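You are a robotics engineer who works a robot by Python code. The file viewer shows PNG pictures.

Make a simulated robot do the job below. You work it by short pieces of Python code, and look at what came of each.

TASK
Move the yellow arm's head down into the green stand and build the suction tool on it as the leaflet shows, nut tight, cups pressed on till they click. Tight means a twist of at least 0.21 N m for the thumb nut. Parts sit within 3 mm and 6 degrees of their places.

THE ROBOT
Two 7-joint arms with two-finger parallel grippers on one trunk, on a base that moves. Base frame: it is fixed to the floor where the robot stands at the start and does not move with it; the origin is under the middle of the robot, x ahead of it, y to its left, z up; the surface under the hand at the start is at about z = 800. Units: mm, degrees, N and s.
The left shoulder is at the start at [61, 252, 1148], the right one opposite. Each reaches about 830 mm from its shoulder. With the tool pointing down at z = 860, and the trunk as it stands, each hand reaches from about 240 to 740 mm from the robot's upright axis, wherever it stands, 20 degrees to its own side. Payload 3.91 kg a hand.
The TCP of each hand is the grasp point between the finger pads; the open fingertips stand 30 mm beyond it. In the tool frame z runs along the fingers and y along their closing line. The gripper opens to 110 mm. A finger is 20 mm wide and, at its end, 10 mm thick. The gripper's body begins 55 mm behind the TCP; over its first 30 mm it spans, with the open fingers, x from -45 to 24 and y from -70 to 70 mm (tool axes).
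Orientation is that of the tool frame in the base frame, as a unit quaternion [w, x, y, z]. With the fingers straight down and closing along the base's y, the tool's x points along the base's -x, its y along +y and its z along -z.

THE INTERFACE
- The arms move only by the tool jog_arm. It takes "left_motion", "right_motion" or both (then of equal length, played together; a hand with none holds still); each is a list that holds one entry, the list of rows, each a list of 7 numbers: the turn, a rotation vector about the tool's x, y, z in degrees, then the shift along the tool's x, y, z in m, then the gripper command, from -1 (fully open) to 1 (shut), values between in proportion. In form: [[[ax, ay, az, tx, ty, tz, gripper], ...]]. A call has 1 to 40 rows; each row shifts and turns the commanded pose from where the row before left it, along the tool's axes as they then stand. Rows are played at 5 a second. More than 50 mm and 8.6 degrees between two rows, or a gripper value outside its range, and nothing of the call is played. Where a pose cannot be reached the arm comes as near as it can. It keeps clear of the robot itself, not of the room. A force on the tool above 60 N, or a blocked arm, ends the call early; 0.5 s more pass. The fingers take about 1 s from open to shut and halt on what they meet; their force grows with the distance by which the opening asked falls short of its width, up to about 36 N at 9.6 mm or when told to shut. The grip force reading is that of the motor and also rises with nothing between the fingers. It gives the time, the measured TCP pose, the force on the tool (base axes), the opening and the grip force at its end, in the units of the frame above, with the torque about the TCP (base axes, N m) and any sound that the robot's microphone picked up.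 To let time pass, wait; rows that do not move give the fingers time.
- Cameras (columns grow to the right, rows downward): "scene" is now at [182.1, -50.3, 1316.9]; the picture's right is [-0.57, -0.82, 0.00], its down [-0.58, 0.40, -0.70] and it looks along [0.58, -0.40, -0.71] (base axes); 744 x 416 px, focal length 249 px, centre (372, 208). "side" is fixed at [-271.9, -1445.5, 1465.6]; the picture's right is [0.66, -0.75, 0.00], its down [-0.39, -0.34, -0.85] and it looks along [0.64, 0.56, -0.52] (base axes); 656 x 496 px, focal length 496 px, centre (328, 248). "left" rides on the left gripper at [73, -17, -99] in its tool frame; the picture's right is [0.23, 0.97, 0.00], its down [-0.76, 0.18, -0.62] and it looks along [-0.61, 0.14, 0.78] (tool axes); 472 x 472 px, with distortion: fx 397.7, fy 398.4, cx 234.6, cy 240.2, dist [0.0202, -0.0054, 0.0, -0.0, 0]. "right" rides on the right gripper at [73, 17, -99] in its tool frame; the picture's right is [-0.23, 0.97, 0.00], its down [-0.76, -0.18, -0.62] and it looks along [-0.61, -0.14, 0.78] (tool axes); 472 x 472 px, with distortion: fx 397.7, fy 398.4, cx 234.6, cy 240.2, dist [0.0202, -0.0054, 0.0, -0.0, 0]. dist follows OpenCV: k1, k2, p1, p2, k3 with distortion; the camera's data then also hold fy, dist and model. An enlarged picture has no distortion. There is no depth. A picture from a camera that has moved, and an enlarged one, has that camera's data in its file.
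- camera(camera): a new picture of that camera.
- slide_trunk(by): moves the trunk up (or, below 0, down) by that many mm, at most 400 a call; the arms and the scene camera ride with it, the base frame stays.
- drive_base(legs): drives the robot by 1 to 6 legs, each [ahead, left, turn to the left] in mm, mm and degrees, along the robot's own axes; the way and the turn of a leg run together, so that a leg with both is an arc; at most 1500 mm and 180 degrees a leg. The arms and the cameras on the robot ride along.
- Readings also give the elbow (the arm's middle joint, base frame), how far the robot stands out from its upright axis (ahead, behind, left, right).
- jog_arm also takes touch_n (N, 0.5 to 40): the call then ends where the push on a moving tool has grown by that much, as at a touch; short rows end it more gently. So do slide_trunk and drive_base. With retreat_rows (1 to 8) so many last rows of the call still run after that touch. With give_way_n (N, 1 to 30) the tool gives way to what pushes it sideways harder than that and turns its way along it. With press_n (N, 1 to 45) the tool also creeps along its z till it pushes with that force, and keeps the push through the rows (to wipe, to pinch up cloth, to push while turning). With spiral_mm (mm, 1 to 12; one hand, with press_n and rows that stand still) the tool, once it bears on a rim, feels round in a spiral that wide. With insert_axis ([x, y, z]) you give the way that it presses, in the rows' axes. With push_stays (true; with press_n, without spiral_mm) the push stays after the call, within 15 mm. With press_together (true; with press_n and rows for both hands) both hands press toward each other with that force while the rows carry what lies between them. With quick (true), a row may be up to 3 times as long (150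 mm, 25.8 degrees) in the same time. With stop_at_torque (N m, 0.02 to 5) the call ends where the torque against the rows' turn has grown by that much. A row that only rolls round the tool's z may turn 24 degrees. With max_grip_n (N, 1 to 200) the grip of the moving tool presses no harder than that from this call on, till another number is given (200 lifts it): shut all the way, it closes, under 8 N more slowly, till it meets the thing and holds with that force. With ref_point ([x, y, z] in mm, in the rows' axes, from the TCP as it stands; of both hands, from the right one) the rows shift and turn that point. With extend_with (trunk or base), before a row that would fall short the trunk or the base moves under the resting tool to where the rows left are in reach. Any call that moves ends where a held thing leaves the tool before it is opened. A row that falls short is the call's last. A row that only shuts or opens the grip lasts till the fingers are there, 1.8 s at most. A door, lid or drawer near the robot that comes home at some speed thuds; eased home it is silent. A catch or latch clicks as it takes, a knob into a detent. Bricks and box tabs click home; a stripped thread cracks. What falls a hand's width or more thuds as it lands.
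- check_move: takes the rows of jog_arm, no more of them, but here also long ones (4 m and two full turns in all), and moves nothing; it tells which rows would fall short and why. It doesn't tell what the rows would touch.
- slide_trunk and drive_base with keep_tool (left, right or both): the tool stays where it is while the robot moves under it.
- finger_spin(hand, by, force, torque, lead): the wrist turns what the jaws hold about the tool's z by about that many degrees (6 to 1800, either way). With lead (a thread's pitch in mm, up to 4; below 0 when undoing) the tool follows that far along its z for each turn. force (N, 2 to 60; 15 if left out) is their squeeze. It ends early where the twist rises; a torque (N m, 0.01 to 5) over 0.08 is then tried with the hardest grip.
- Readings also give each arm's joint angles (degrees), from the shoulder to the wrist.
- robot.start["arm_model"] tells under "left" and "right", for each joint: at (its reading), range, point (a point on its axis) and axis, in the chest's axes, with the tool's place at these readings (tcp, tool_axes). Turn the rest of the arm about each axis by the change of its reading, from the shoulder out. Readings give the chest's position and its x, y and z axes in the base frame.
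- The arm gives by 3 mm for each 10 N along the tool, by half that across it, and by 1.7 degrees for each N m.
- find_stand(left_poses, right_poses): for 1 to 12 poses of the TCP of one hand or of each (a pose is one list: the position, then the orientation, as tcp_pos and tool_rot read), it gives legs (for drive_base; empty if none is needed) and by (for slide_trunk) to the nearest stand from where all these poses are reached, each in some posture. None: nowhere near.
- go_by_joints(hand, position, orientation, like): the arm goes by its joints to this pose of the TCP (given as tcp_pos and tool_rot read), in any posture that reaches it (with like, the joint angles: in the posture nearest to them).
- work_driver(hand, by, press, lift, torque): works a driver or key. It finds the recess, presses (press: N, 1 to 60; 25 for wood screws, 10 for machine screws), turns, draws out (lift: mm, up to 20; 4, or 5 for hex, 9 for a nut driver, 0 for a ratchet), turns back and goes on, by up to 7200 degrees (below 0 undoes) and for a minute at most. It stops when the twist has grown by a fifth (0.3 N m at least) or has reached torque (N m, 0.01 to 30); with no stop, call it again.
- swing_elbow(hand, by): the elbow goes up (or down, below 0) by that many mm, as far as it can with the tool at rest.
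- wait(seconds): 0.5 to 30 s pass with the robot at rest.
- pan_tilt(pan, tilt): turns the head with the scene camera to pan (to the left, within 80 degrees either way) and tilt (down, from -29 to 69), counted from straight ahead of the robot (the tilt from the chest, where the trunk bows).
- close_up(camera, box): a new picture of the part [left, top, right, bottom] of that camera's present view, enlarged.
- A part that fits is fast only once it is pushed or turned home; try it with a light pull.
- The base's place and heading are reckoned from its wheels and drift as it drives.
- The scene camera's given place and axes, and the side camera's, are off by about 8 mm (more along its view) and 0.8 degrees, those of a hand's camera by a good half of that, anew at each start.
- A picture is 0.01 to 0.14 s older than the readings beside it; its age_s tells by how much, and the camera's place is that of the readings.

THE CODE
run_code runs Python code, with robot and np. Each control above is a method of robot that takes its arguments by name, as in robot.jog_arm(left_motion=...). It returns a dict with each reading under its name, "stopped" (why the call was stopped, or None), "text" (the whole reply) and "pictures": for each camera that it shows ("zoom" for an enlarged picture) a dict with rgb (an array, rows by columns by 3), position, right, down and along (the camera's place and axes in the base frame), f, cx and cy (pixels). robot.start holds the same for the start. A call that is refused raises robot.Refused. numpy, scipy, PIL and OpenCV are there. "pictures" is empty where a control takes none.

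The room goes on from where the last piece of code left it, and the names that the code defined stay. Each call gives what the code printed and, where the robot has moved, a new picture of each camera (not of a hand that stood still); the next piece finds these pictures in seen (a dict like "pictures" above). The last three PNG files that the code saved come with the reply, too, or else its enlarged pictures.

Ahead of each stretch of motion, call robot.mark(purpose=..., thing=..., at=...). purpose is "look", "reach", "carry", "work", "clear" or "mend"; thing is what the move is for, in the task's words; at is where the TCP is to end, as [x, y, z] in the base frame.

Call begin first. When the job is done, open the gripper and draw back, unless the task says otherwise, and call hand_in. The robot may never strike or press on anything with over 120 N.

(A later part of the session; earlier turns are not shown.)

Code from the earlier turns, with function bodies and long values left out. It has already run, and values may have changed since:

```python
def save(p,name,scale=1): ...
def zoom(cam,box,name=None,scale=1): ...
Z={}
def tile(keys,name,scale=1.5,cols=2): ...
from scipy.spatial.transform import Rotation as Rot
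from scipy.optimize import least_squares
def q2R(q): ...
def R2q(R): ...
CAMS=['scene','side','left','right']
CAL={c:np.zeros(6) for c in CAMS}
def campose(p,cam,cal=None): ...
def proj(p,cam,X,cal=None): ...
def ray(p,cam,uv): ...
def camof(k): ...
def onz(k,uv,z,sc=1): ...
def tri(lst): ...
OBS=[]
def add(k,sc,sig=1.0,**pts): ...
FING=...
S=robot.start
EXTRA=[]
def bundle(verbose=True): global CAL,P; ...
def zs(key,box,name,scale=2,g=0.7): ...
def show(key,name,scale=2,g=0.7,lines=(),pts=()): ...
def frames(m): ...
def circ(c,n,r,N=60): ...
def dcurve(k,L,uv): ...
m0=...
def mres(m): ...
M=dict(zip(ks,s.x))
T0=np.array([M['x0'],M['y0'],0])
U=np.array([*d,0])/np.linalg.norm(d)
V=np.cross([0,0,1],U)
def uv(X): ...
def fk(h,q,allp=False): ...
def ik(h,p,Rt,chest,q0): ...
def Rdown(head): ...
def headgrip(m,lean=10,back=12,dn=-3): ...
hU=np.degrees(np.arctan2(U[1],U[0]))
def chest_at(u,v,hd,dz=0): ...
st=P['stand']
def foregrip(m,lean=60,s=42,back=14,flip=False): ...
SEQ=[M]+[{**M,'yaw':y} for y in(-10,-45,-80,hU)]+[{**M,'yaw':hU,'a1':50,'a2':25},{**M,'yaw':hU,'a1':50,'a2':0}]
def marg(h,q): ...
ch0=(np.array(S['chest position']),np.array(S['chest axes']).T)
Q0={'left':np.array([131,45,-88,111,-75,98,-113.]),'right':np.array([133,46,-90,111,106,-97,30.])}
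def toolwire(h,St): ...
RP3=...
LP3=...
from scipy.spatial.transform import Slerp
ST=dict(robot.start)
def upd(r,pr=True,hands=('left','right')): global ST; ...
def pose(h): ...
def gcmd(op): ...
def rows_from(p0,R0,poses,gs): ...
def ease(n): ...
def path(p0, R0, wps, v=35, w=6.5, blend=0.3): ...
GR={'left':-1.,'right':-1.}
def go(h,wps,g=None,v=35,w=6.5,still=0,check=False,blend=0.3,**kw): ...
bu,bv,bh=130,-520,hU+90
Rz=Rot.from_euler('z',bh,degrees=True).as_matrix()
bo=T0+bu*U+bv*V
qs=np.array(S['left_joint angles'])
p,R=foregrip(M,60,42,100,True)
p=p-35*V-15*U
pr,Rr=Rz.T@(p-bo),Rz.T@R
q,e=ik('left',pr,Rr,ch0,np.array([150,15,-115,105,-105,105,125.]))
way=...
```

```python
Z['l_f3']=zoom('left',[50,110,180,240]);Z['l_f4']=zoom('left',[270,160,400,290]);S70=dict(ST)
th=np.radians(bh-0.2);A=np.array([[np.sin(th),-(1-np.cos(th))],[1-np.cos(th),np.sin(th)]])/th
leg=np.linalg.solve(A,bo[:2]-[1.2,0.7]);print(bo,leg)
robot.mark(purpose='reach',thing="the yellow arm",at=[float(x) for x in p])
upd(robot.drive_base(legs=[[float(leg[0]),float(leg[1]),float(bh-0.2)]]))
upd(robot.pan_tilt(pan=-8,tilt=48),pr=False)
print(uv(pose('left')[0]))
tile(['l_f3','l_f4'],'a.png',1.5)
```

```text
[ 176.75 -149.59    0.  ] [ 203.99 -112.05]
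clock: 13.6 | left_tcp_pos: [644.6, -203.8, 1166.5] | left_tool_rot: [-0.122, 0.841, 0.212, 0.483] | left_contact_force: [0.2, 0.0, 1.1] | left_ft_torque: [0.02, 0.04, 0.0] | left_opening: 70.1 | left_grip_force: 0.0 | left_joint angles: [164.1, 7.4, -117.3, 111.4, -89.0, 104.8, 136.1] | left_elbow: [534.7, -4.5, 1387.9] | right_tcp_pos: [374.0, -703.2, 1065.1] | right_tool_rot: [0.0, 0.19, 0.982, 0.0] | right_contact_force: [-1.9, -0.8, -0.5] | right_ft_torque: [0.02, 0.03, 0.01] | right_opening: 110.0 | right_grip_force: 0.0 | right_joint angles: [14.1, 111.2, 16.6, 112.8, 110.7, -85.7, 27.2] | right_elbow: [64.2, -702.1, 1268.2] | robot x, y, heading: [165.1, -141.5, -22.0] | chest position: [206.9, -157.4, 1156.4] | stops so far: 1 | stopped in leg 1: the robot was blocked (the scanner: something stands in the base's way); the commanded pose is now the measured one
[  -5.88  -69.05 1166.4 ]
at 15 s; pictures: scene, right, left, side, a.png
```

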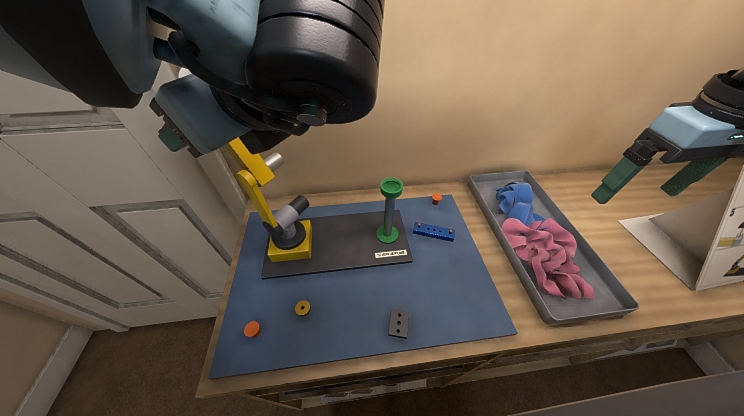

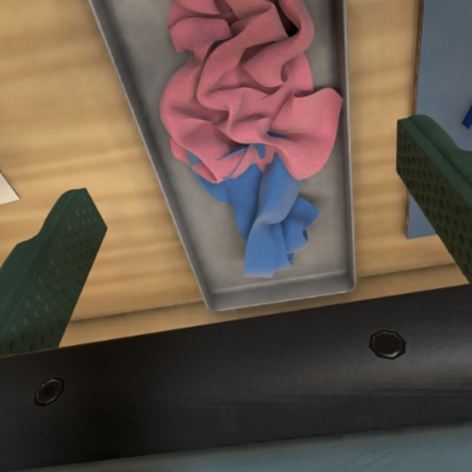

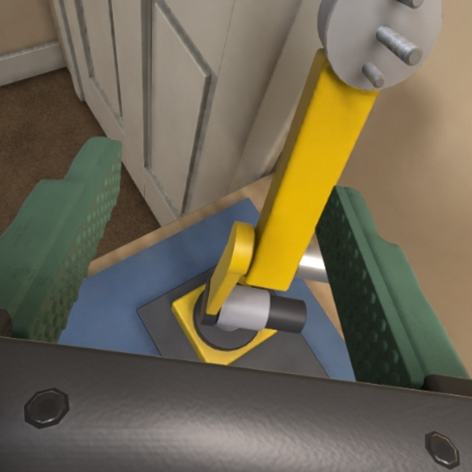

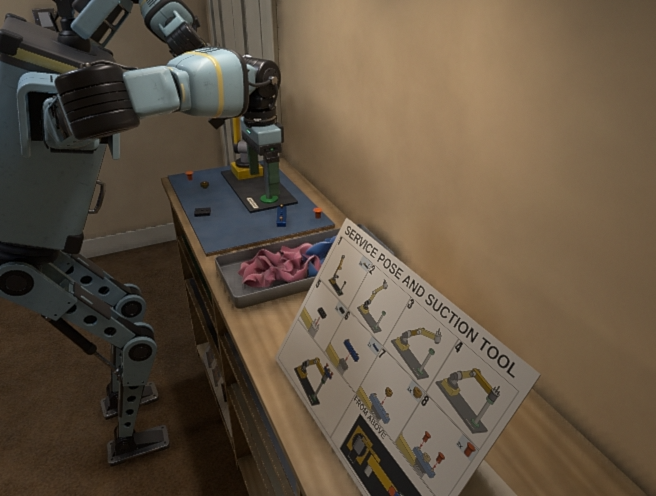

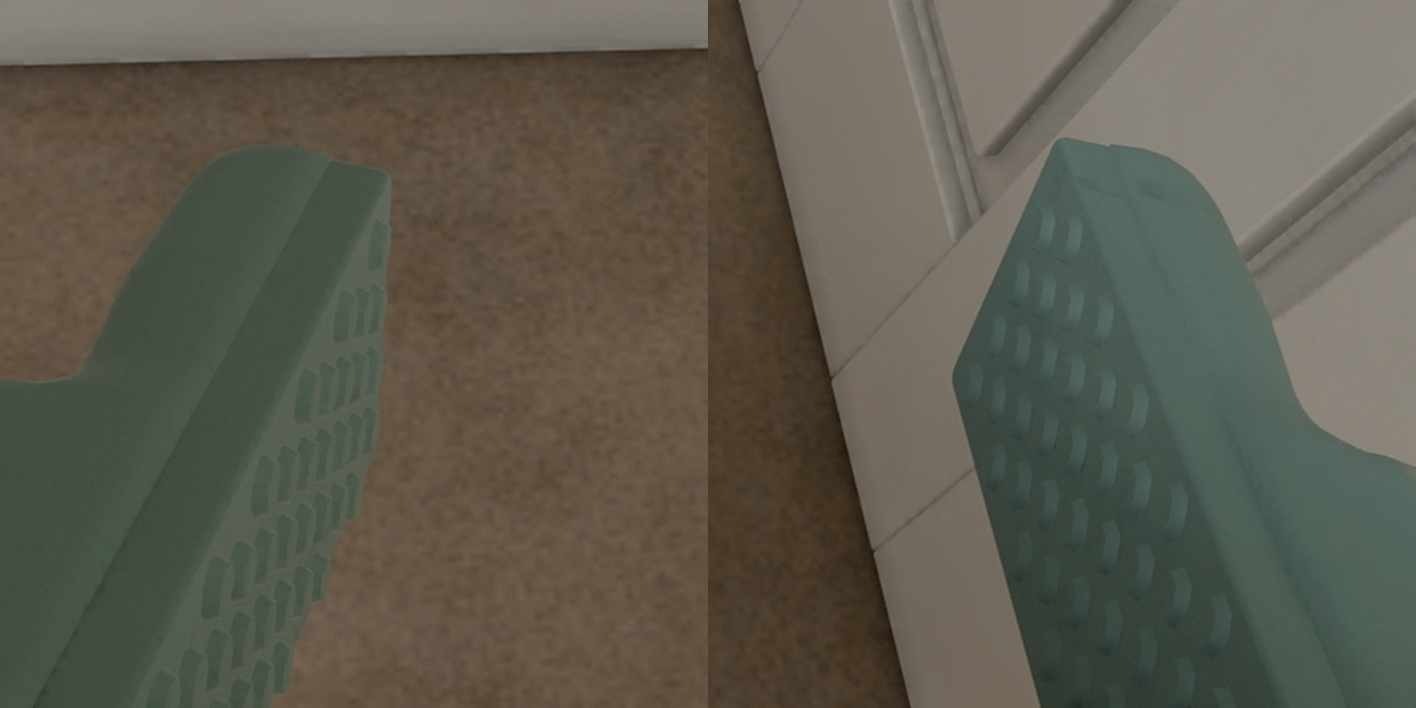

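```python
for k in Z: Z[k]['old']=True
zs('s_p1',[200,235,450,385],'a.png',2);zs('s_p2',[340,170,540,275],'b.png',2);zs('l_a1',[120,0,472,380],'c.png',2.5)
```

```text
at 15 s; pictures: a.png, b.png, c.png
```

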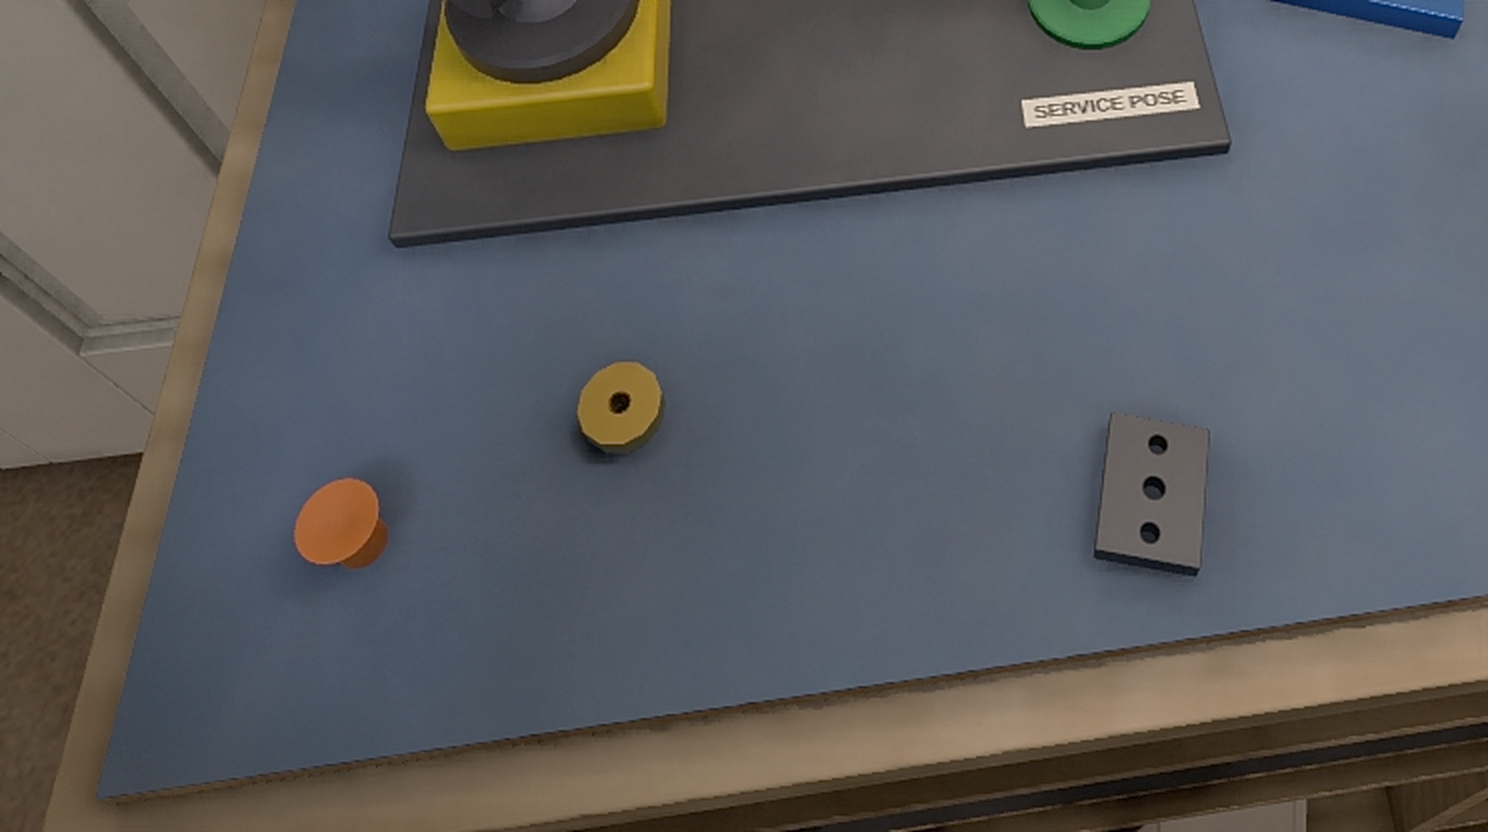

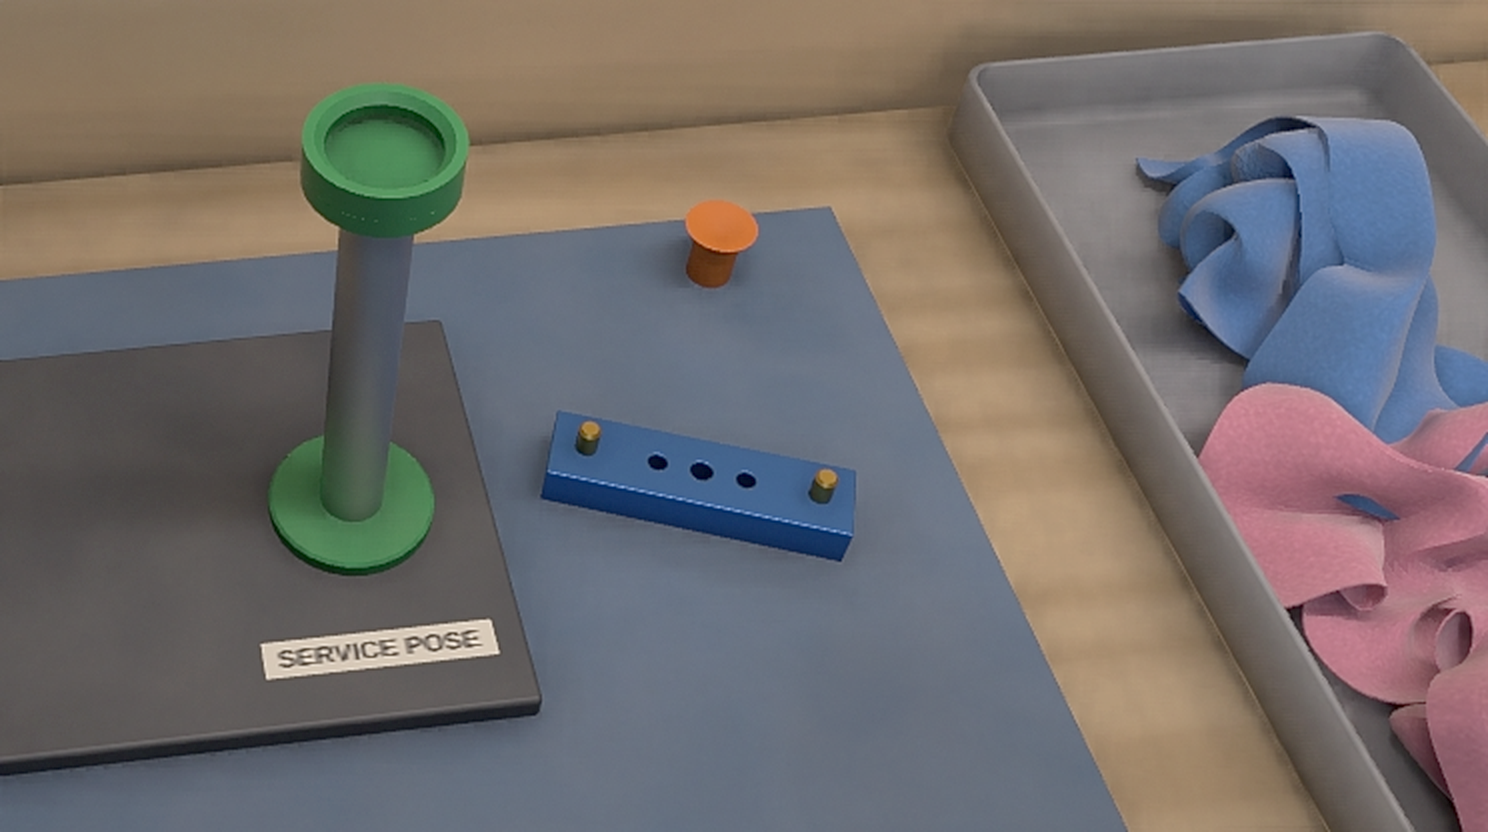

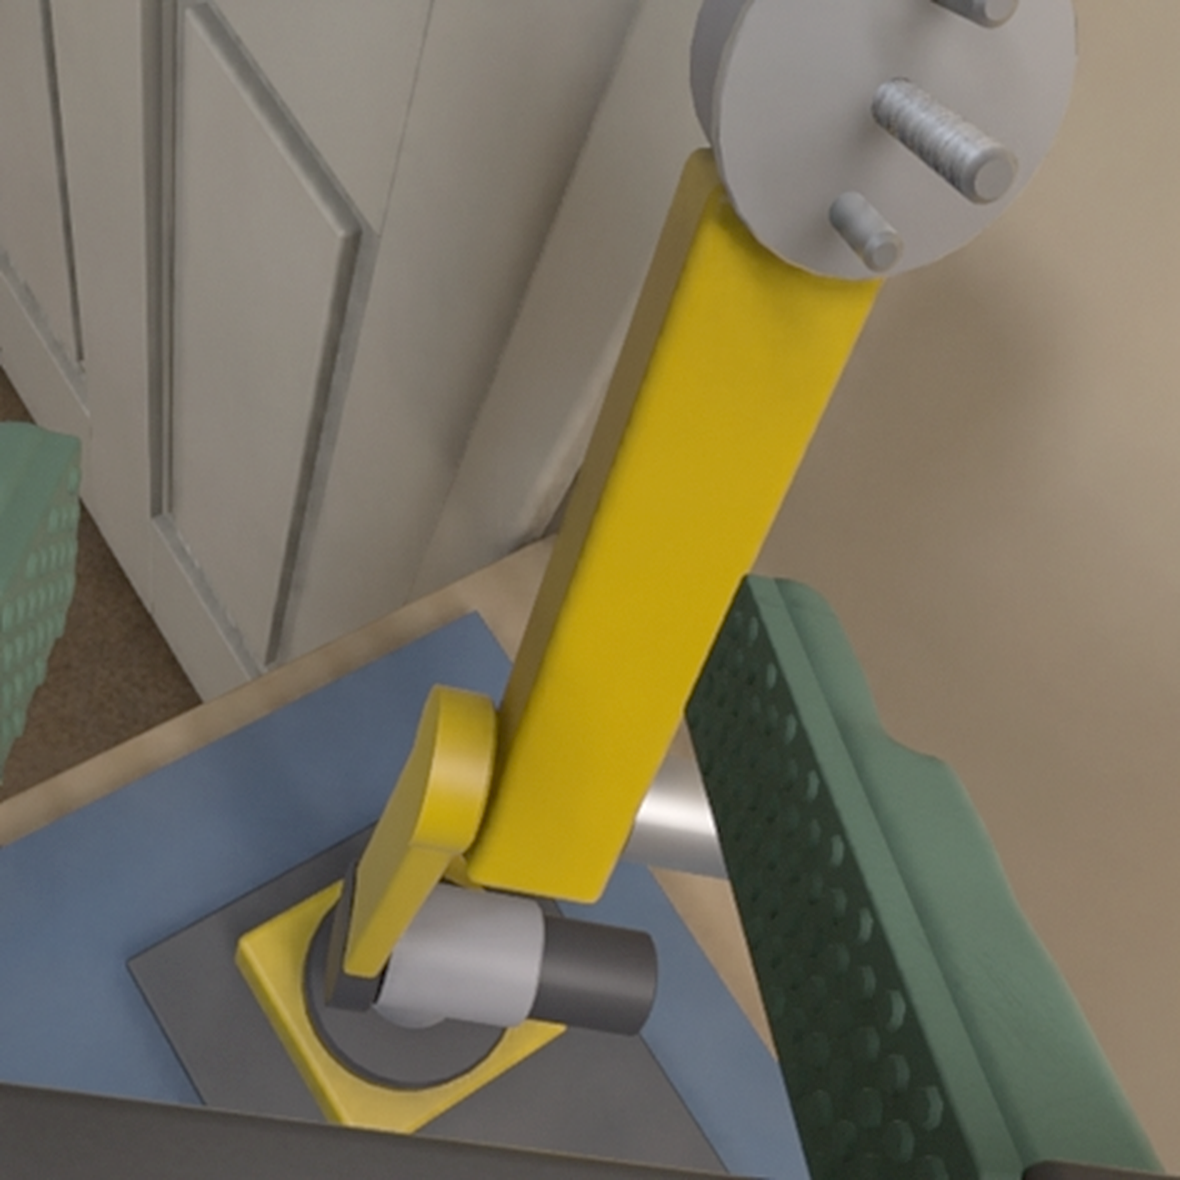

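```python
CAL['drift']=np.zeros(3);CAL['noise']={}
def pkey(p): return tuple(np.round(p['position'],1))
def campose(p,cam,cal=None,rel=False):
    cal=cal or CAL;c=cal[cam]
    if '_R' not in p:
        R=np.array([p['right'],p['down'],p['along']],float).T;u,s,vt=np.linalg.svd(R);p['_R']=u@vt;p['_k']=pkey(p)
    R=p['_R']
    if not rel: c=c+cal['noise'].get(p['_k'],0)
    o,R=np.array(p['position'])+R@c[:3], R@Rot.from_rotvec(np.radians(c[3:])).as_matrix()
    if not rel and (p.get('old') or cam=='side'):
        d=cal['drift'];a=np.radians(d[2]);Rd=np.array([[np.cos(a),-np.sin(a),0],[np.sin(a),np.cos(a),0],[0,0,1]]);o=Rd@o+[d[0],d[1],0];R=Rd@R
    return o,R
def projc(p,oR,X):
    x=(np.asarray(X,float)-oR[0])@oR[1];return np.stack([p['f']*x[...,0]/x[...,2]+p['cx'],p['f']*x[...,1]/x[...,2]+p['cy']],-1)
FG=[(k,sg,np.array(u)/1.5,S) for k,sg,u in FING]+[('l_f3',(1,-1),np.array((391,173))/1.5,S70),('l_f4',(1,1),np.array((1058-708,137))/1.5,S70),('l_f4',(-1,1),np.array((951-708,379))/1.5,S70)]
GROUPS=[['matFL','matFR','matBR','matBL'],['plFL','plFR','plBR','plBL'],['spM','spN','spF'],['barM','barL','barR'],['cup1','cup2']]
def bundle(verbose=True,only=None):
    global CAL,P,FGP
    names=sorted({o[1] for o in OBS});keys=sorted({o[0] for o in OBS})
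    nk=sorted({pkey(Z[k]) for k in keys if k[0]!='d'})
    idx={k:[i for i,o in enumerate(OBS) if o[0]==k] for k in keys}
    pi=np.array([names.index(o[1]) for o in OBS]);UVs=np.array([o[2] for o in OBS]);sg=np.array([o[3] for o in OBS])*0.6
    x0=np.concatenate([CAL[c] for c in CAMS]+[[10,30,0],CAL['drift'],np.zeros(6*len(nk))]+[tri([(k,1,u) for k,n,u,s in OBS if n==nm])[0] for nm in names]);b=30+6*len(nk)
    def un(x):
        cal={c:x[6*i:6*i+6] for i,c in enumerate(CAMS)};cal['drift']=x[27:30];cal['noise']={k:x[30+6*i:36+6*i] for i,k in enumerate(nk)}
        return cal,x[24:27],x[b:].reshape(-1,3)
    def res(x):
        cal,fg,PP=un(x);P=dict(zip(names,PP));e=np.zeros((len(OBS),2))
        for k in keys: e[idx[k]]=projc(Z[k],campose(Z[k],camof(k),cal),PP[pi[idx[k]]])
        r=list(((e-UVs)/sg[:,None]).ravel())
        for k,(sx,sy),u,St in FG:
            h=camof(k); X=np.array(St[h+'_tcp_pos'])+q2R(St[h+'_tool_rot'])@np.array([sx*fg[0],sy*(St[h+'_opening']/2+fg[2]),fg[1]])
            r+=list((projc(Z[k],campose(Z[k],h,cal,True),X)-u)/2.0)
        for c in CAMS: r+=list(cal[c]/((1 if c in('scene','side') else .6)*np.array([5,5,10,.5,.5,.5])))
        r+=list((fg-[10,30,0])/[.7,.7,.3]);r+=list(cal['drift']/[10,10,1]);r+=list((x[30:b].reshape(-1,6)/[.4,.4,.4,.07,.07,.07]).ravel())
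        for grp in GROUPS:
            z=np.array([P[g][2] for g in grp]); r+=list((z-z.mean())/.3)
        for e in EXTRA: r+=list(e(P,cal))
        return np.array(r)
    s=least_squares(res,x0,max_nfev=8); CAL,FGP,PP=un(s.x);P=dict(zip(names,PP))
    sd=np.sqrt(np.diag(np.linalg.inv(s.jac.T@s.jac)))
    if verbose:
        print('cost',2*s.cost,len(s.fun)-len(s.x),FGP,'drift',CAL['drift'])
        for i,c in enumerate(CAMS): print(c,CAL[c],sd[6*i:6*i+6])
        for i,n in enumerate(names):
            if only is None or n in only: print(n,P[n],sd[b+3*i:b+3+3*i])
        print([(o[0],o[1],s.fun[2*i:2*i+2].round(1)) for i,o in enumerate(OBS) if np.abs(s.fun[2*i:2*i+2]).max()>2])
add('s_p1',2,matFL=(97,798),plFL=(389,239),plFR=(1230,142),spM=(1154,488),spN=(1150,533),spF=(1158,444),nut=(620,402.5),cup1=(336.5,520.5))
add('s_p2',2,matBR=(831,207),plFR=(541,700),plBR=(441,320),barL=(658,461.5),barM=(701.5,471),barR=(746,480),cup2=(721.5,226),stand=(385.5,140))
add('l_a1',2.5,studtip=(994,179),pinBtip=(882,254),matBL=(478,611),plFL=(130,964))
add('d_fore',2,studtip=(540,107),pinAtip=(582,75),pinBtip=(565,203))
bundle()
```

```text
cost 727.7360357157266 131 [ 9.7  29.59  1.15] drift [-2.39 -1.94  0.57]
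scene [-4.61  2.43 10.   -0.68  0.75 -0.07] [1.23 1.35 1.05 0.12 0.12 0.1 ]
side [ 4.64  0.99  4.15  0.1  -0.22 -0.35] [2.79 2.25 3.94 0.07 0.1  0.08]
left [ 0.69 -3.48 10.4  -0.09  0.61  0.39] [0.3  0.5  0.8  0.1  0.1  0.08]
right [-0.41  1.18  1.83 -0.14  0.19  0.26] [0.61 0.63 0.79 0.16 0.2  0.1 ]
barL [ 584.03 -523.36  827.79] [1.09 0.97 1.49]
barM [ 574.16 -533.24  827.77] [1.1  0.99 1.49]
barR [ 564.32 -543.09  827.75] [1.14 1.06 1.51]
cup1 [ 562.31 -112.97  836.9 ] [0.93 0.75 1.46]
cup2 [ 648.95 -601.94  836.88] [1.2  1.17 1.46]
matBL [ 863.13 -168.21  810.84] [1.39 0.8  1.56]
matBR [ 652.3  -663.53  811.74] [1.3  1.36 1.52]
matFL [531.59 -28.69 811.47] [1.   0.94 1.54]
matFR [ 322.83 -524.97  811.08] [1.39 1.27 1.52]
nut [ 556.32 -201.71  829.18] [0.89 0.67 1.48]
pinAtip [ 753.12 -205.58 1183.5 ] [1.16 0.6  0.96]
pinBtip [ 740.49 -211.83 1159.31] [1.1  0.53 0.97]
plBL [ 795.95 -205.26  821.4 ] [1.35 0.77 1.53]
plBR [ 671.92 -500.13  821.5 ] [1.11 0.95 1.51]
plFL [ 659.84 -148.22  821.42] [0.94 0.66 1.51]
plFR [ 536.07 -442.78  821.24] [0.99 0.81 1.5 ]
spF [ 455.31 -352.56  823.38] [0.98 0.77 1.49]
spM [ 444.46 -343.54  823.39] [0.99 0.78 1.48]
spN [ 433.72 -334.69  823.38] [0.99 0.78 1.48]
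stand [ 621.04 -430.69  981.76] [1.   0.74 1.22]
studtip [ 732.29 -216.32 1180.97] [1.12 0.53 0.94]
[]
at 15 s; pictures: none, as the robot has not moved
```

```python
def intool(k,u,St,z=30,sc=1):
    h=camof(k);p=Z[k];o,R=campose(p,h,rel=True);u=np.array(u)/sc;d=R@np.array([(u[0]-p['cx'])/p['f'],(u[1]-p['cy'])/p['f'],1])
    Rt=q2R(St[h+'_tool_rot']);o=Rt.T@(o-St[h+'_tcp_pos']);d=Rt.T@d;return o+d*(z-o[2])/d[2]
for k,sg,u,St in FG: print(k,sg,intool(k,u,St))
for k,St in[('l_f1',S),('l_f3',S70),('l_a1',ST),('r_f1',S)]:
    h=camof(k);Rt=q2R(St[h+'_tool_rot']);print(k,Rt.T@(Z[k]['position']-np.array(St[h+'_tcp_pos'])),(Rt.T@Z[k]['_R']).round(4).tolist(),Z[k]['f'],Z[k]['cx'],Z[k]['cy'],St[h+'_tool_rot'],St[h+'_tcp_pos'])
```

```text
r_f1 (1, -1) [  9.48 -56.26  30.  ]
r_f1 (-1, -1) [-10.21 -56.4   30.  ]
r_f2 (1, 1) [ 9.55 56.24 30.  ]
r_f2 (-1, 1) [-9.93 56.22 30.  ]
l_f1 (1, -1) [  9.65 -57.68  30.  ]
l_f1 (-1, -1) [ -9.8  -57.59  30.  ]
l_f2 (1, 1) [ 9.74 54.26 30.  ]
l_f2 (-1, 1) [-10.12  54.42  30.  ]
l_f3 (1, -1) [  9.31 -33.92  30.  ]
l_f4 (1, 1) [ 9.44 38.11 30.  ]
l_f4 (-1, 1) [-10.25  38.24  30.  ]
l_f1 [ 73.94 -18.25 -98.7 ] [[0.2267, -0.7615, -0.6072], [0.974, 0.1779, 0.1405], [0.0011, -0.6232, 0.782]] 1451.1 851.3 508.7 [0.0, -0.001, 1.0, 0.0] [473.1, -29.3, 1083.8]
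l_f3 [ 74.11 -14.43 -99.08] [[0.227, -0.7607, -0.6081], [0.9739, 0.1782, 0.1407], [0.0013, -0.6242, 0.7813]] 1449.2 670.1 472.5 [-0.208, 0.785, 0.366, 0.454] [465.6, 123.7, 1165.3]
l_a1 [ 72.77 -16.84 -97.33] [[0.2274, -0.7621, -0.6062], [0.9738, 0.1781, 0.1414], [0.0002, -0.6225, 0.7826]] 497.7 173.2 297.8 [-0.122, 0.841, 0.212, 0.483] [644.6, -203.8, 1166.4]
r_f1 [ 74.43  15.95 -99.27] [[-0.2264, -0.7624, -0.6063], [0.974, -0.1757, -0.1427], [0.0023, -0.6228, 0.7823]] 1177.3 691.3 236.5 [0.0, 0.001, 1.0, 0.001] [400.9, -443.4, 1064.5]
at 15 s; pictures: none, as the robot has not moved
```

```python
def mount(h):
    s=1 if h=='right' else -1;a=np.radians(13.1);e=np.arcsin(0.6229)
    rad=np.array([np.cos(a),s*np.sin(a),0]);al=-np.sin(e)*rad+[0,0,np.cos(e)];ri=np.array([-s*np.sin(a),np.cos(a),0])
    return 75*rad+[0,0,-99],np.array([ri,np.cross(al,ri),al]).T
MNT={h:mount(h) for h in('left','right')}
def camtool(h,cal=None):
    c=(cal or CAL)[h];o,R=MNT[h];return o+R@c[:3],R@Rot.from_rotvec(np.radians(c[3:])).as_matrix()
def intool(k,u,z=30,sc=1):
    p=Z[k];o,R=camtool(camof(k));u=np.array(u)/sc;d=R@np.array([(u[0]-p['cx'])/p['f'],(u[1]-p['cy'])/p['f'],1]);return o+d*(z-o[2])/d[2]
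def toolof(k,cal=None):
    h=camof(k);o,R=campose(Z[k],h,cal);ot,Rt=camtool(h,cal);RR=R@Rt.T;return o-RR@ot,RR
def fuse(k,St):
    h=camof(k);p=Z[k]
    if h in('left','right') and 'raw' not in p:
        p['raw']=np.array(p['position']);Rt=q2R(St[h+'_tool_rot']);R=np.array([p['right'],p['down'],p['along']]).T+Rt@MNT[h][1]
        u,s,vt=np.linalg.svd(R);p['_R']=u@vt;p['position']=(p['raw']+St[h+'_tcp_pos']+Rt@MNT[h][0])/2;p['_k']=pkey(p);p['St']={a:b for a,b in St.items() if a not in('pictures','arm_model')}
for k in Z: fuse(k,ST if k=='l_a1' else S70 if k in('l_f3','l_f4') else S)
def zs(key,box,name=None,scale=2,g=0.7,**kw):
    Z[key]=zoom(camof(key),[int(round(b)) for b in box]);fuse(key,ST)
    if name: show(key,name,scale,g,**kw)
def three(k):
    h=camof(k);p=Z[k];St=p['St'];a=np.array(St[h+'_tcp_pos']);R=p['_R']@MNT[h][1].T
    print(k,'tcp',a,'cam-tcp',p['raw']-R@MNT[h][0]-a,'fk-tcp',np.array(St['chest position'])+np.array(St['chest axes']).T@fk(h,St[h+'_joint angles'])[0]-a,'fit-tcp',toolof(k,{**CAL,'drift':np.zeros(3)})[0]-a)
def bundle(verbose=True,only=None):
    global CAL,P,FGP
    names=sorted({o[1] for o in OBS});keys=sorted({o[0] for o in OBS})
    nk=sorted({pkey(Z[k]) for k in keys if k[0]!='d'})
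    idx={k:[i for i,o in enumerate(OBS) if o[0]==k] for k in keys}
    pi=np.array([names.index(o[1]) for o in OBS]);UVs=np.array([o[2] for o in OBS]);sg=np.array([o[3] for o in OBS])*0.6
    x0=np.concatenate([CAL[c] for c in CAMS]+[[10,30,0],CAL['drift'],np.zeros(6*len(nk))]+[tri([(k,1,u) for k,n,u,s in OBS if n==nm])[0] for nm in names]);b=30+6*len(nk)
    def un(x):
        cal={c:x[6*i:6*i+6] for i,c in enumerate(CAMS)};cal['drift']=x[27:30];cal['noise']={k:x[30+6*i:36+6*i] for i,k in enumerate(nk)}
        return cal,x[24:27],x[b:].reshape(-1,3)
    def res(x):
        cal,fg,PP=un(x);P=dict(zip(names,PP));e=np.zeros((len(OBS),2))
        for k in keys: e[idx[k]]=projc(Z[k],campose(Z[k],camof(k),cal),PP[pi[idx[k]]])
        r=list(((e-UVs)/sg[:,None]).ravel());ct={h:camtool(h,cal) for h in MNT}
        for k,(sx,sy),u,St in FG:
            h=camof(k); r+=list((projc(Z[k],ct[h],[sx*fg[0],sy*(St[h+'_opening']/2+fg[2]),fg[1]])-u)/1.5)
        for c in CAMS: r+=list(cal[c]/((1 if c in('scene','side') else .6)*np.array([5,5,10,.5,.5,.5])))
        r+=list((fg-[10,30,0])/[.7,.7,.4]);r+=list(cal['drift']/[10,10,1]);r+=list((x[30:b].reshape(-1,6)/[.7,.7,.7,.07,.07,.07]).ravel())
        for grp in GROUPS:
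            z=np.array([P[g][2] for g in grp]); r+=list((z-z.mean())/.3)
        for e in EXTRA: r+=list(e(P,cal))
        return np.array(r)
    s=least_squares(res,x0,max_nfev=8); CAL,FGP,PP=un(s.x);P=dict(zip(names,PP))
    sd=np.sqrt(np.diag(np.linalg.inv(s.jac.T@s.jac)))
    if verbose:
        print('cost',2*s.cost,len(s.fun)-len(s.x),FGP,'drift',CAL['drift'])
        for i,c in enumerate(CAMS): print(c,CAL[c],sd[6*i:6*i+6])
        for i,n in enumerate(names):
            if only is None or n in only: print(n,P[n],sd[b+3*i:b+3+3*i])
        print([(o[0],o[1],s.fun[2*i:2*i+2].round(1)) for i,o in enumerate(OBS) if np.abs(s.fun[2*i:2*i+2]).max()>2])
bundle()
for k,v in CAL['noise'].items(): print(np.array(k),v)
for k,sg,u,St in FG: print(k,sg,intool(k,u,FGP[1]))
for k in['l_f1','l_f3','l_a1','r_f1']: three(k)
ks=[k for k in m0 if k!='fr']
s=least_squares(lambda x:mres(dict(zip(ks,x))),[M[k] for k in ks]);M=dict(zip(ks,s.x))
print({k:round(float(v),1) for k,v in M.items()},np.sqrt((s.fun**2).mean()))
```

```text
cost 58.40256078655721 131 [ 9.7  29.42  0.53] drift [-3.55 -2.56  0.7 ]
scene [-2.56  1.71  9.22 -0.74  0.62 -0.07] [1.33 1.47 1.24 0.12 0.12 0.1 ]
side [ 5.22  2.    0.84  0.1  -0.2  -0.3 ] [2.89 2.34 4.29 0.07 0.1  0.08]
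left [ 2.52 -3.87 10.62 -0.02  0.13  0.28] [0.3  0.5  0.78 0.1  0.11 0.06]
right [-1.78  0.23  2.2  -0.18  0.1   0.2 ] [0.6  0.64 0.77 0.17 0.2  0.09]
barL [ 583.83 -523.82  827.57] [1.23 1.13 1.58]
barM [ 573.97 -533.72  827.54] [1.24 1.16 1.58]
barR [ 564.1  -543.55  827.54] [1.28 1.22 1.61]
cup1 [ 561.45 -112.86  836.69] [1.07 0.92 1.56]
cup2 [ 649.03 -602.35  836.57] [1.33 1.34 1.56]
matBL [ 862.51 -167.79  810.78] [1.53 0.95 1.66]
matBR [ 652.5  -663.94  811.44] [1.43 1.53 1.62]
matFL [530.42 -28.5  811.37] [1.13 1.11 1.64]
matFR [ 322.17 -525.91  810.96] [1.54 1.41 1.63]
nut [ 555.52 -201.87  829.16] [1.04 0.83 1.58]
pinAtip [ 752.54 -205.95 1184.24] [1.3  0.79 1.04]
pinBtip [ 739.91 -212.27 1160.03] [1.24 0.74 1.04]
plBL [ 795.82 -205.28  821.32] [1.48 0.92 1.63]
plBR [ 671.75 -500.41  821.34] [1.25 1.11 1.61]
plFL [ 659.07 -148.02  821.38] [1.08 0.84 1.61]
plFR [ 535.61 -443.29  821.15] [1.14 0.97 1.6 ]
spF [ 454.57 -353.26  823.42] [1.14 0.92 1.58]
spM [ 443.7  -344.27  823.43] [1.14 0.92 1.58]
spN [ 432.94 -335.45  823.42] [1.15 0.93 1.58]
stand [ 620.63 -431.27  981.95] [1.16 0.91 1.28]
studtip [ 731.65 -216.84 1181.72] [1.26 0.73 1.02]
[]
[ 182.1  -50.3 1316.9] [-0.13 -0.06 -0.41 -0.01  0.02  0.02]
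[ 327.2 -427.  1163.7] [ 0.06  0.29 -0.04 -0.02  0.01 -0.01]
[ 342.  -226.  1312.8] [ 0.07  0.09  0.46 -0.01 -0.01 -0.02]
[ 399.6  -47.1 1182.6] [-0.14  0.02 -0.33 -0.02 -0.03 -0.  ]
[ 594.3 -211.7 1278.8] [-0.32  0.12  0.3   0.01  0.02  0.04]
r_f1 (1, -1) [  9.65 -55.48  29.42]
r_f1 (-1, -1) [ -9.79 -55.64  29.42]
r_f2 (1, 1) [ 9.66 55.54 29.42]
r_f2 (-1, 1) [-9.59 55.51 29.42]
l_f1 (1, -1) [  9.75 -55.56  29.42]
l_f1 (-1, -1) [ -9.64 -55.55  29.42]
l_f2 (1, 1) [ 9.79 55.52 29.42]
l_f2 (-1, 1) [-9.86 55.61 29.42]
l_f3 (1, -1) [  9.62 -35.62  29.42]
l_f4 (1, 1) [ 9.7  35.59 29.42]
l_f4 (-1, 1) [-9.72 35.61 29.42]
l_f1 tcp [ 473.1  -29.3 1083.8] cam-tcp [-0.85 -1.3  -0.28] fk-tcp [-0.99 -0.98 -0.61] fit-tcp [-0.53 -0.9   0.16]
l_f3 tcp [ 465.6  123.7 1165.3] cam-tcp [ 2.17 -1.36  0.93] fk-tcp [ 1.66 -0.4   0.32] fit-tcp [ 1.04 -0.71  0.44]
l_a1 tcp [ 644.6 -203.8 1166.4] cam-tcp [ 1.26  0.48 -1.07] fk-tcp [ 1.23  1.97 -1.4 ] fit-tcp [ 0.52  0.41 -0.89]
r_f1 tcp [ 400.9 -443.4 1064.5] cam-tcp [-1.41 -1.14  0.26] fk-tcp [0.32 0.16 0.87] fit-tcp [-0.47 -0.6   0.37]
{'x0': 703.9, 'y0': -230.7, 'zs': 913.1, 'yaw': 27.5, 'a1': 85.1, 'L1': 119.3, 'a2': 60.0, 'L2': 139.8, 'hf': 20.0, 'ps': 14.0, 'st': 37.1, 'pl': 18.1, 'w': 14.0, 'h': 12.5, 'bk': 18.3, 'mo': 43.8, 'mr': 11.9, 'do': 30.3, 'dr': 22.0, 'er': 17.2, 'eo': 30.1, 'zd': 868.9, 'rd': 35.8, 'rc': 16.7} 1.164743812922669
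at 15 s; pictures: none, as the robot has not moved
```

```python
def setframe():
    global T0,U,V,hU,st
    st=P['stand'];T0=np.array([M['x0'],M['y0'],0]);d=(st-T0)*[1,1,0];U=d/np.linalg.norm(d);V=np.cross([0,0,1],U);hU=np.degrees(np.arctan2(U[1],U[0]));print(np.linalg.norm(d),hU)
setframe()
M['L1']=119.8;M['L2']=139.9;M['zs']=912.6
def pose(h):
    p=robot.camera(camera=h)['pictures'][h];Rt=q2R(ST[h+'_tool_rot']);Rc=np.array([p['right'],p['down'],p['along']]).T@MNT[h][1].T
    u,s,vt=np.linalg.svd(Rt+Rc);R=u@vt
    return (np.array(ST[h+'_tcp_pos'])+p['position']-R@MNT[h][0])/2,R
def FGp(yaw,a1,a2,back=14): return foregrip({**M,'yaw':yaw,'a1':a1,'a2':a2},60,44,back,True)
y0,a10,a20=M['yaw'],M['a1'],M['a2']
wps=[FGp(y0,a10,a20,75),FGp(y0,a10,a20)]
allp=wps+[FGp(y,a10,a20) for y in np.linspace(y0,hU,19)[1:]]+[FGp(hU,a,a-25) for a in np.linspace(85,50,8)[1:]]+[FGp(hU,50,a) for a in np.linspace(25,0,6)[1:]]
print(robot.check_move(left_motion=[rows_from(*pose('left'),allp,GR['left'])])['text'])
for p,R in path(*pose('left'),wps,v=16): 
    g,Rg=FGp(y0,a10,a20,0);print(Rg.T@(p-g))
```

```text
217.16875739702112 -112.55937428345688
every row is in reach
[  -4.12  -42.67 -104.36]
[ -2.96 -30.61 -96.06]
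[ -1.56 -16.17 -86.12]
[ -0.24  -2.49 -74.34]
[  0.    -0.   -56.63]
[ -0.     0.   -39.05]
[  0.     0.   -24.36]
[ -0.   0. -14.]
at 15 s; pictures: scene, side
```

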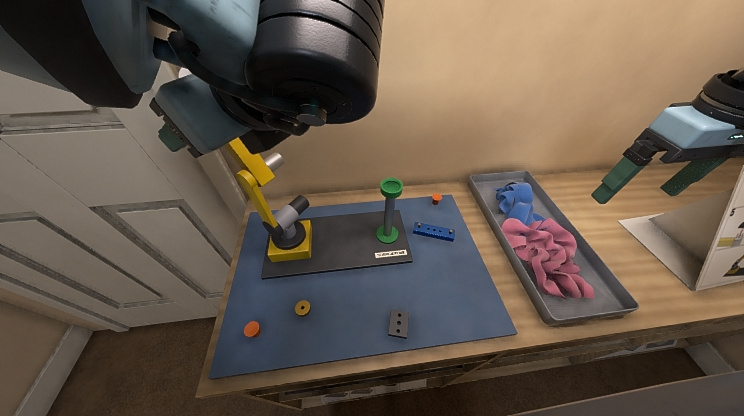

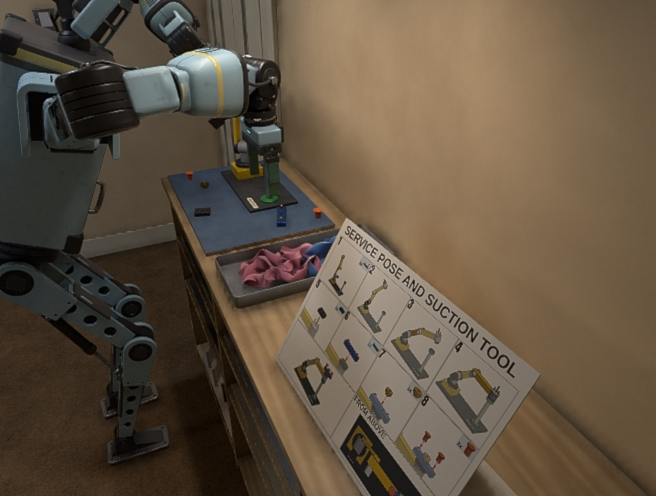

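```python
def mark(pu,th,at): robot.mark(purpose=pu,thing=th,at=[float(x) for x in at])
def err(h,tp):
    p,R=pose(h);e=p-tp[0];print('err UVZ',np.array([e@U,e@V,e[2]]),'tool',tp[1].T@e,'rot tool',np.degrees(Rot.from_matrix(tp[1].T@R).as_rotvec()))
mark('reach','the yellow arm',wps[-1][0])
go('left',wps,g=gcmd(52),v=16)
err('left',wps[-1])
def armwire(m):
    F=frames(m);H,E,u2,n2,l=F['H'],F['E'],F['u2'],F['n2'],F['l']
    L=[circ(H+20*n2,n2,22),circ(H+57*n2,n2,2.2),circ(H+38*n2+14*u2,n2,1.5),circ(H+38*n2-14*u2,n2,1.5)]
    for sl in(1,-1): L.append([E-18*u2+sl*14*l+13*n2,H-20*u2+sl*14*l+13*n2])
    return L
zs('l_a2',[0,0,472,472],'a.png',2.5,lines=armwire(M));three('l_a2')
```

```text
clock: 16.9 | left_tcp_pos: [745.6, -209.0, 1122.7] | left_tool_rot: [-0.119, 0.842, 0.206, 0.485] | left_contact_force: [-0.5, -0.9, 0.1] | left_ft_torque: [-0.03, -0.02, -0.03] | left_opening: 51.9 | left_grip_force: 0.0 | left_joint angles: [155.0, 9.1, -125.4, 100.0, -101.7, 96.7, 128.0] | left_elbow: [574.7, -7.5, 1344.9] | left joints allow a turn about the tool's z of: [300.0, -50.0] | robot x, y, heading: [165.1, -141.5, -22.0] | chest position: [206.9, -157.4, 1156.4] | stops so far: 1
err UVZ [-1.11  0.21  0.42] tool [ 0.86 -0.55  0.65] rot tool [ 0.1  -0.11 -0.01]
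l_a2 tcp [ 745.6 -209.  1122.7] cam-tcp [-0.09  1.03 -0.6 ] fk-tcp [-0.08  0.96 -1.46] fit-tcp [-0.08  0.52 -0.31]
at 17 s; pictures: scene, left, side, a.png
```

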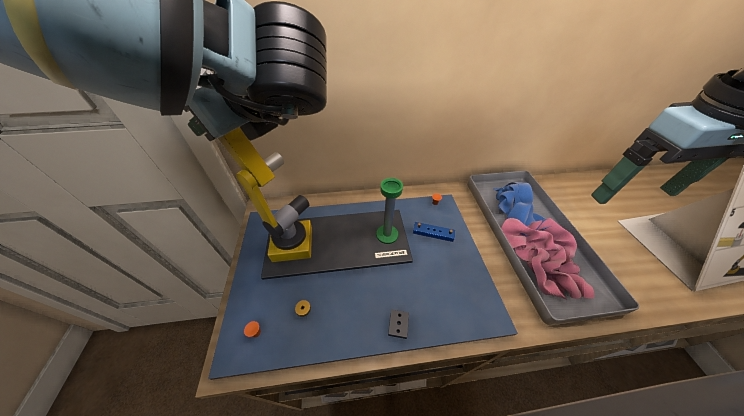

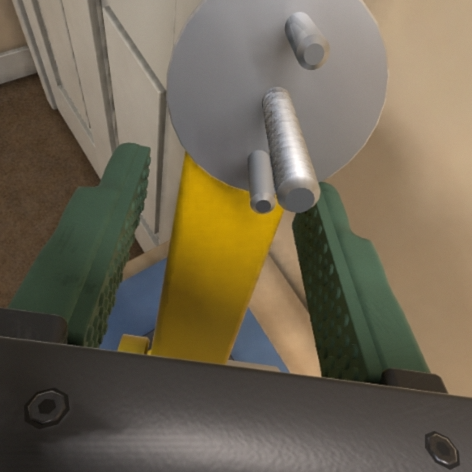

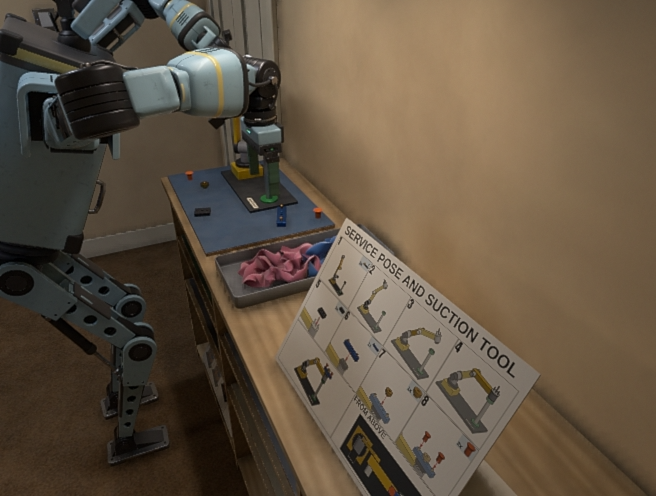

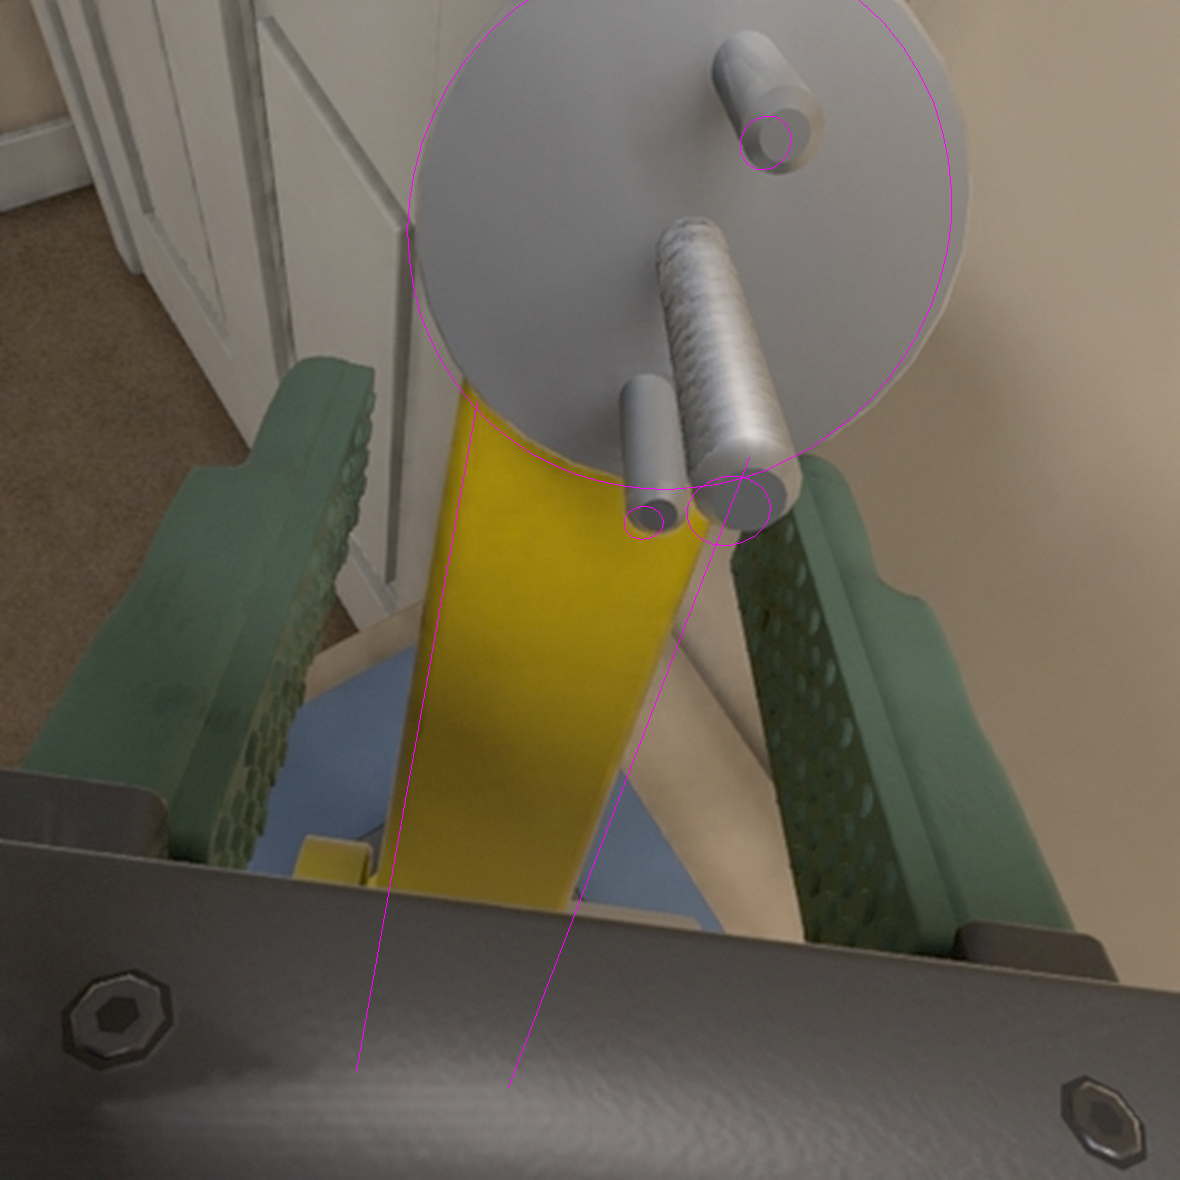

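```python
def fit_tool(k,sc,pts,curves,x0,free=(0,1,2,3,4,5),prior=None):
    ct=camtool(camof(k));p=Z[k];x0=np.array(x0,float)
    def full(y):
        x=x0.copy();x[list(free)]=y;return x
    def res(y):
        x=full(y);R=Rot.from_rotvec(np.radians(x[3:6])).as_matrix();r=[]
        for X,u in pts: r+=list(projc(p,ct,x[:3]+R@np.array(X,float))-np.array(u)/sc)
        for L,us in curves:
            q=projc(p,ct,x[:3]+np.array(L(x) if callable(L) else L)@R.T);a=q[:-1];d=q[1:]-a
            for u in us:
                u=np.array(u)/sc;t=np.clip(((u-a)*d).sum(1)/(d*d).sum(1),0,1);e=a+d*t[:,None]-u;n=np.linalg.norm(e,axis=1);i=n.argmin();r.append(n[i]*np.sign(d[i,0]*e[i,1]-d[i,1]*e[i,0]))
        if prior is not None: r+=list((x-x0)/np.array(prior))
        return r
    s=least_squares(res,x0[list(free)]);print('fit',full(s.x),'res',s.fun.round(1));return full(s.x)
x=fit_tool('l_a2',2.5,[((0,0,-57),(743,503)),((14,0,-38),(784,133)),((-14,0,-38),(659,514))],[(circ([0,0,-20],[0,0,1],22,200),[(417,240),(969,180),(522,0),(909,0),(600,474),(880,396)])],[44,0,14,0,0,0],prior=[9,9,9,.7,.7,.7])
for u in[(470,390),(385,880),(712,530),(568,905)]: print(intool('l_a2',u,x[2]-13,2.5))
for u in[(462,380),(378,880)]: print(intool('l_a2',u,x[2]+13,2.5))
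F=frames(M)
for n,a,b in [('fl',(579,170),(606,170)),('st',(661,97),(540,107)),('c1',(947,768),(585,895)),('c2',(892,811),(465,886))]:
    X=tri([('s_head',2,a),('d_fore',2,b)])[0]-F['E'];print(n,X@F['u2'],X@F['l'],X@F['n2'])
for n,a,b in [('FR',(869,606),(380,686)),('FL',(474,660),(262,543)),('BR',(838,371),(781,615))]:
    print(n,uv(tri([('s_base',2,a),('d_base',2,b)])[0]))
for n in['plFL','plFR','plBR','plBL']: print(n,uv(P[n]))
```

```text
fit [44.77  1.53 12.65 -0.53  0.69 -0.11] res [ 0.9  0.8  0.  -1.9 -1.   0.7  1.  -1.2 -0.9  3.1  1.5 -0.5  0.1  0.2 -0.1 -0.8  1.  -0.2]
[ 24.66 -14.3   -0.35]
[-54.83 -14.35  -0.35]
[14.19 13.33 -0.35]
[-55.05  12.74  -0.35]
[ 12.34 -15.64  25.65]
[-92.07 -15.81  25.65]
fl 139.7862594117315 -0.599206065133961 19.80515213885954
st 139.98135723906455 -0.33766933011574674 57.041882454079335
c1 -17.913061614466642 -13.057740858876892 11.333010119007787
c2 -18.56543083329993 14.510656614161977 14.176683010366364
FR [ 40.9  -40.12 853.18]
FL [-41.01 -40.48 853.28]
BR [ 42.07  40.92 853.88]
plFL [-59.16 -73.17 821.38]
plFR [260.89 -73.9  821.15]
plBR [261.4   73.73 821.34]
plBL [-58.74  75.08 821.32]
at 17 s; pictures: none, as the robot has not moved
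```

```python
def jog(h,rows,**kw):
    GR[h]=rows[-1][6];return upd(robot.jog_arm(**{h+'_motion':[[list(map(float,r)) for r in rows]]},**kw),hands=(h,))
jog('left',[[0,0,0,0,-0.0007,0,gcmd(36)],[0,0,0,0,0,0,1]])
HT=np.array([44.8,2.1,13.0])   # head centre in the tool
def HP(yaw,a1,a2):
    F=frames({**M,'yaw':yaw,'a1':a1,'a2':a2});R=np.array([F['u2'],-F['l'],-F['n2']]).T;return F['H']-R@HT,R
mark('work','the yellow arm',HP(hU,a10,a20)[0])
ys=y0-np.array([2,6,11,16,21,26,30])
jog('left',rows_from(*HP(y0,a10,a20),[HP(y,a10,a20) for y in ys],1),touch_n=25,stop_at_torque=1.8)
err('left',HP(ys[-1],a10,a20))
zs('s_t',[200,110,440,300],'a.png',2,pts=[P[n] for n in['plFL','plFR','plBR','stand']],lines=armwire({**M,'yaw':ys[-1]}))
```

```text
clock: 17.9 | left_tcp_pos: [743.4, -207.3, 1120.8] | left_tool_rot: [-0.119, 0.842, 0.206, 0.485] | left_contact_force: [-0.3, -0.5, -0.1] | left_ft_torque: [-0.03, -0.03, 0.0] | left_opening: 29.6 | left_grip_force: 35.9 | left_joint angles: [155.1, 9.2, -125.4, 100.3, -101.7, 96.8, 128.2] | left_elbow: [577.5, -3.7, 1344.9] | left joints allow a turn about the tool's z of: [300.0, -50.0] | robot x, y, heading: [165.1, -141.5, -22.0] | chest position: [206.9, -157.5, 1156.4] | stops so far: 1
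clock: 19.7 | left_tcp_pos: [750.9, -231.5, 1122.5] | left_tool_rot: [0.01, 0.866, -0.018, 0.499] | left_contact_force: [-0.2, 2.5, 0.1] | left_ft_torque: [0.0, -0.07, 0.1] | left_opening: 29.6 | left_grip_force: 36.3 | left_joint angles: [150.6, 23.0, -117.1, 113.0, -123.1, 84.8, 111.8] | left_elbow: [604.9, 66.0, 1316.3] | left joints allow a turn about the tool's z of: [290.0, -100.0] | robot x, y, heading: [165.2, -141.5, -22.0] | chest position: [206.1, -158.3, 1156.5] | stops so far: 1
err UVZ [0.5  0.3  1.38] tool [ 1.25  0.57 -0.59] rot tool [ 0.16 -0.07 -0.04]
at 20 s; pictures: scene, left, side, a.png
```

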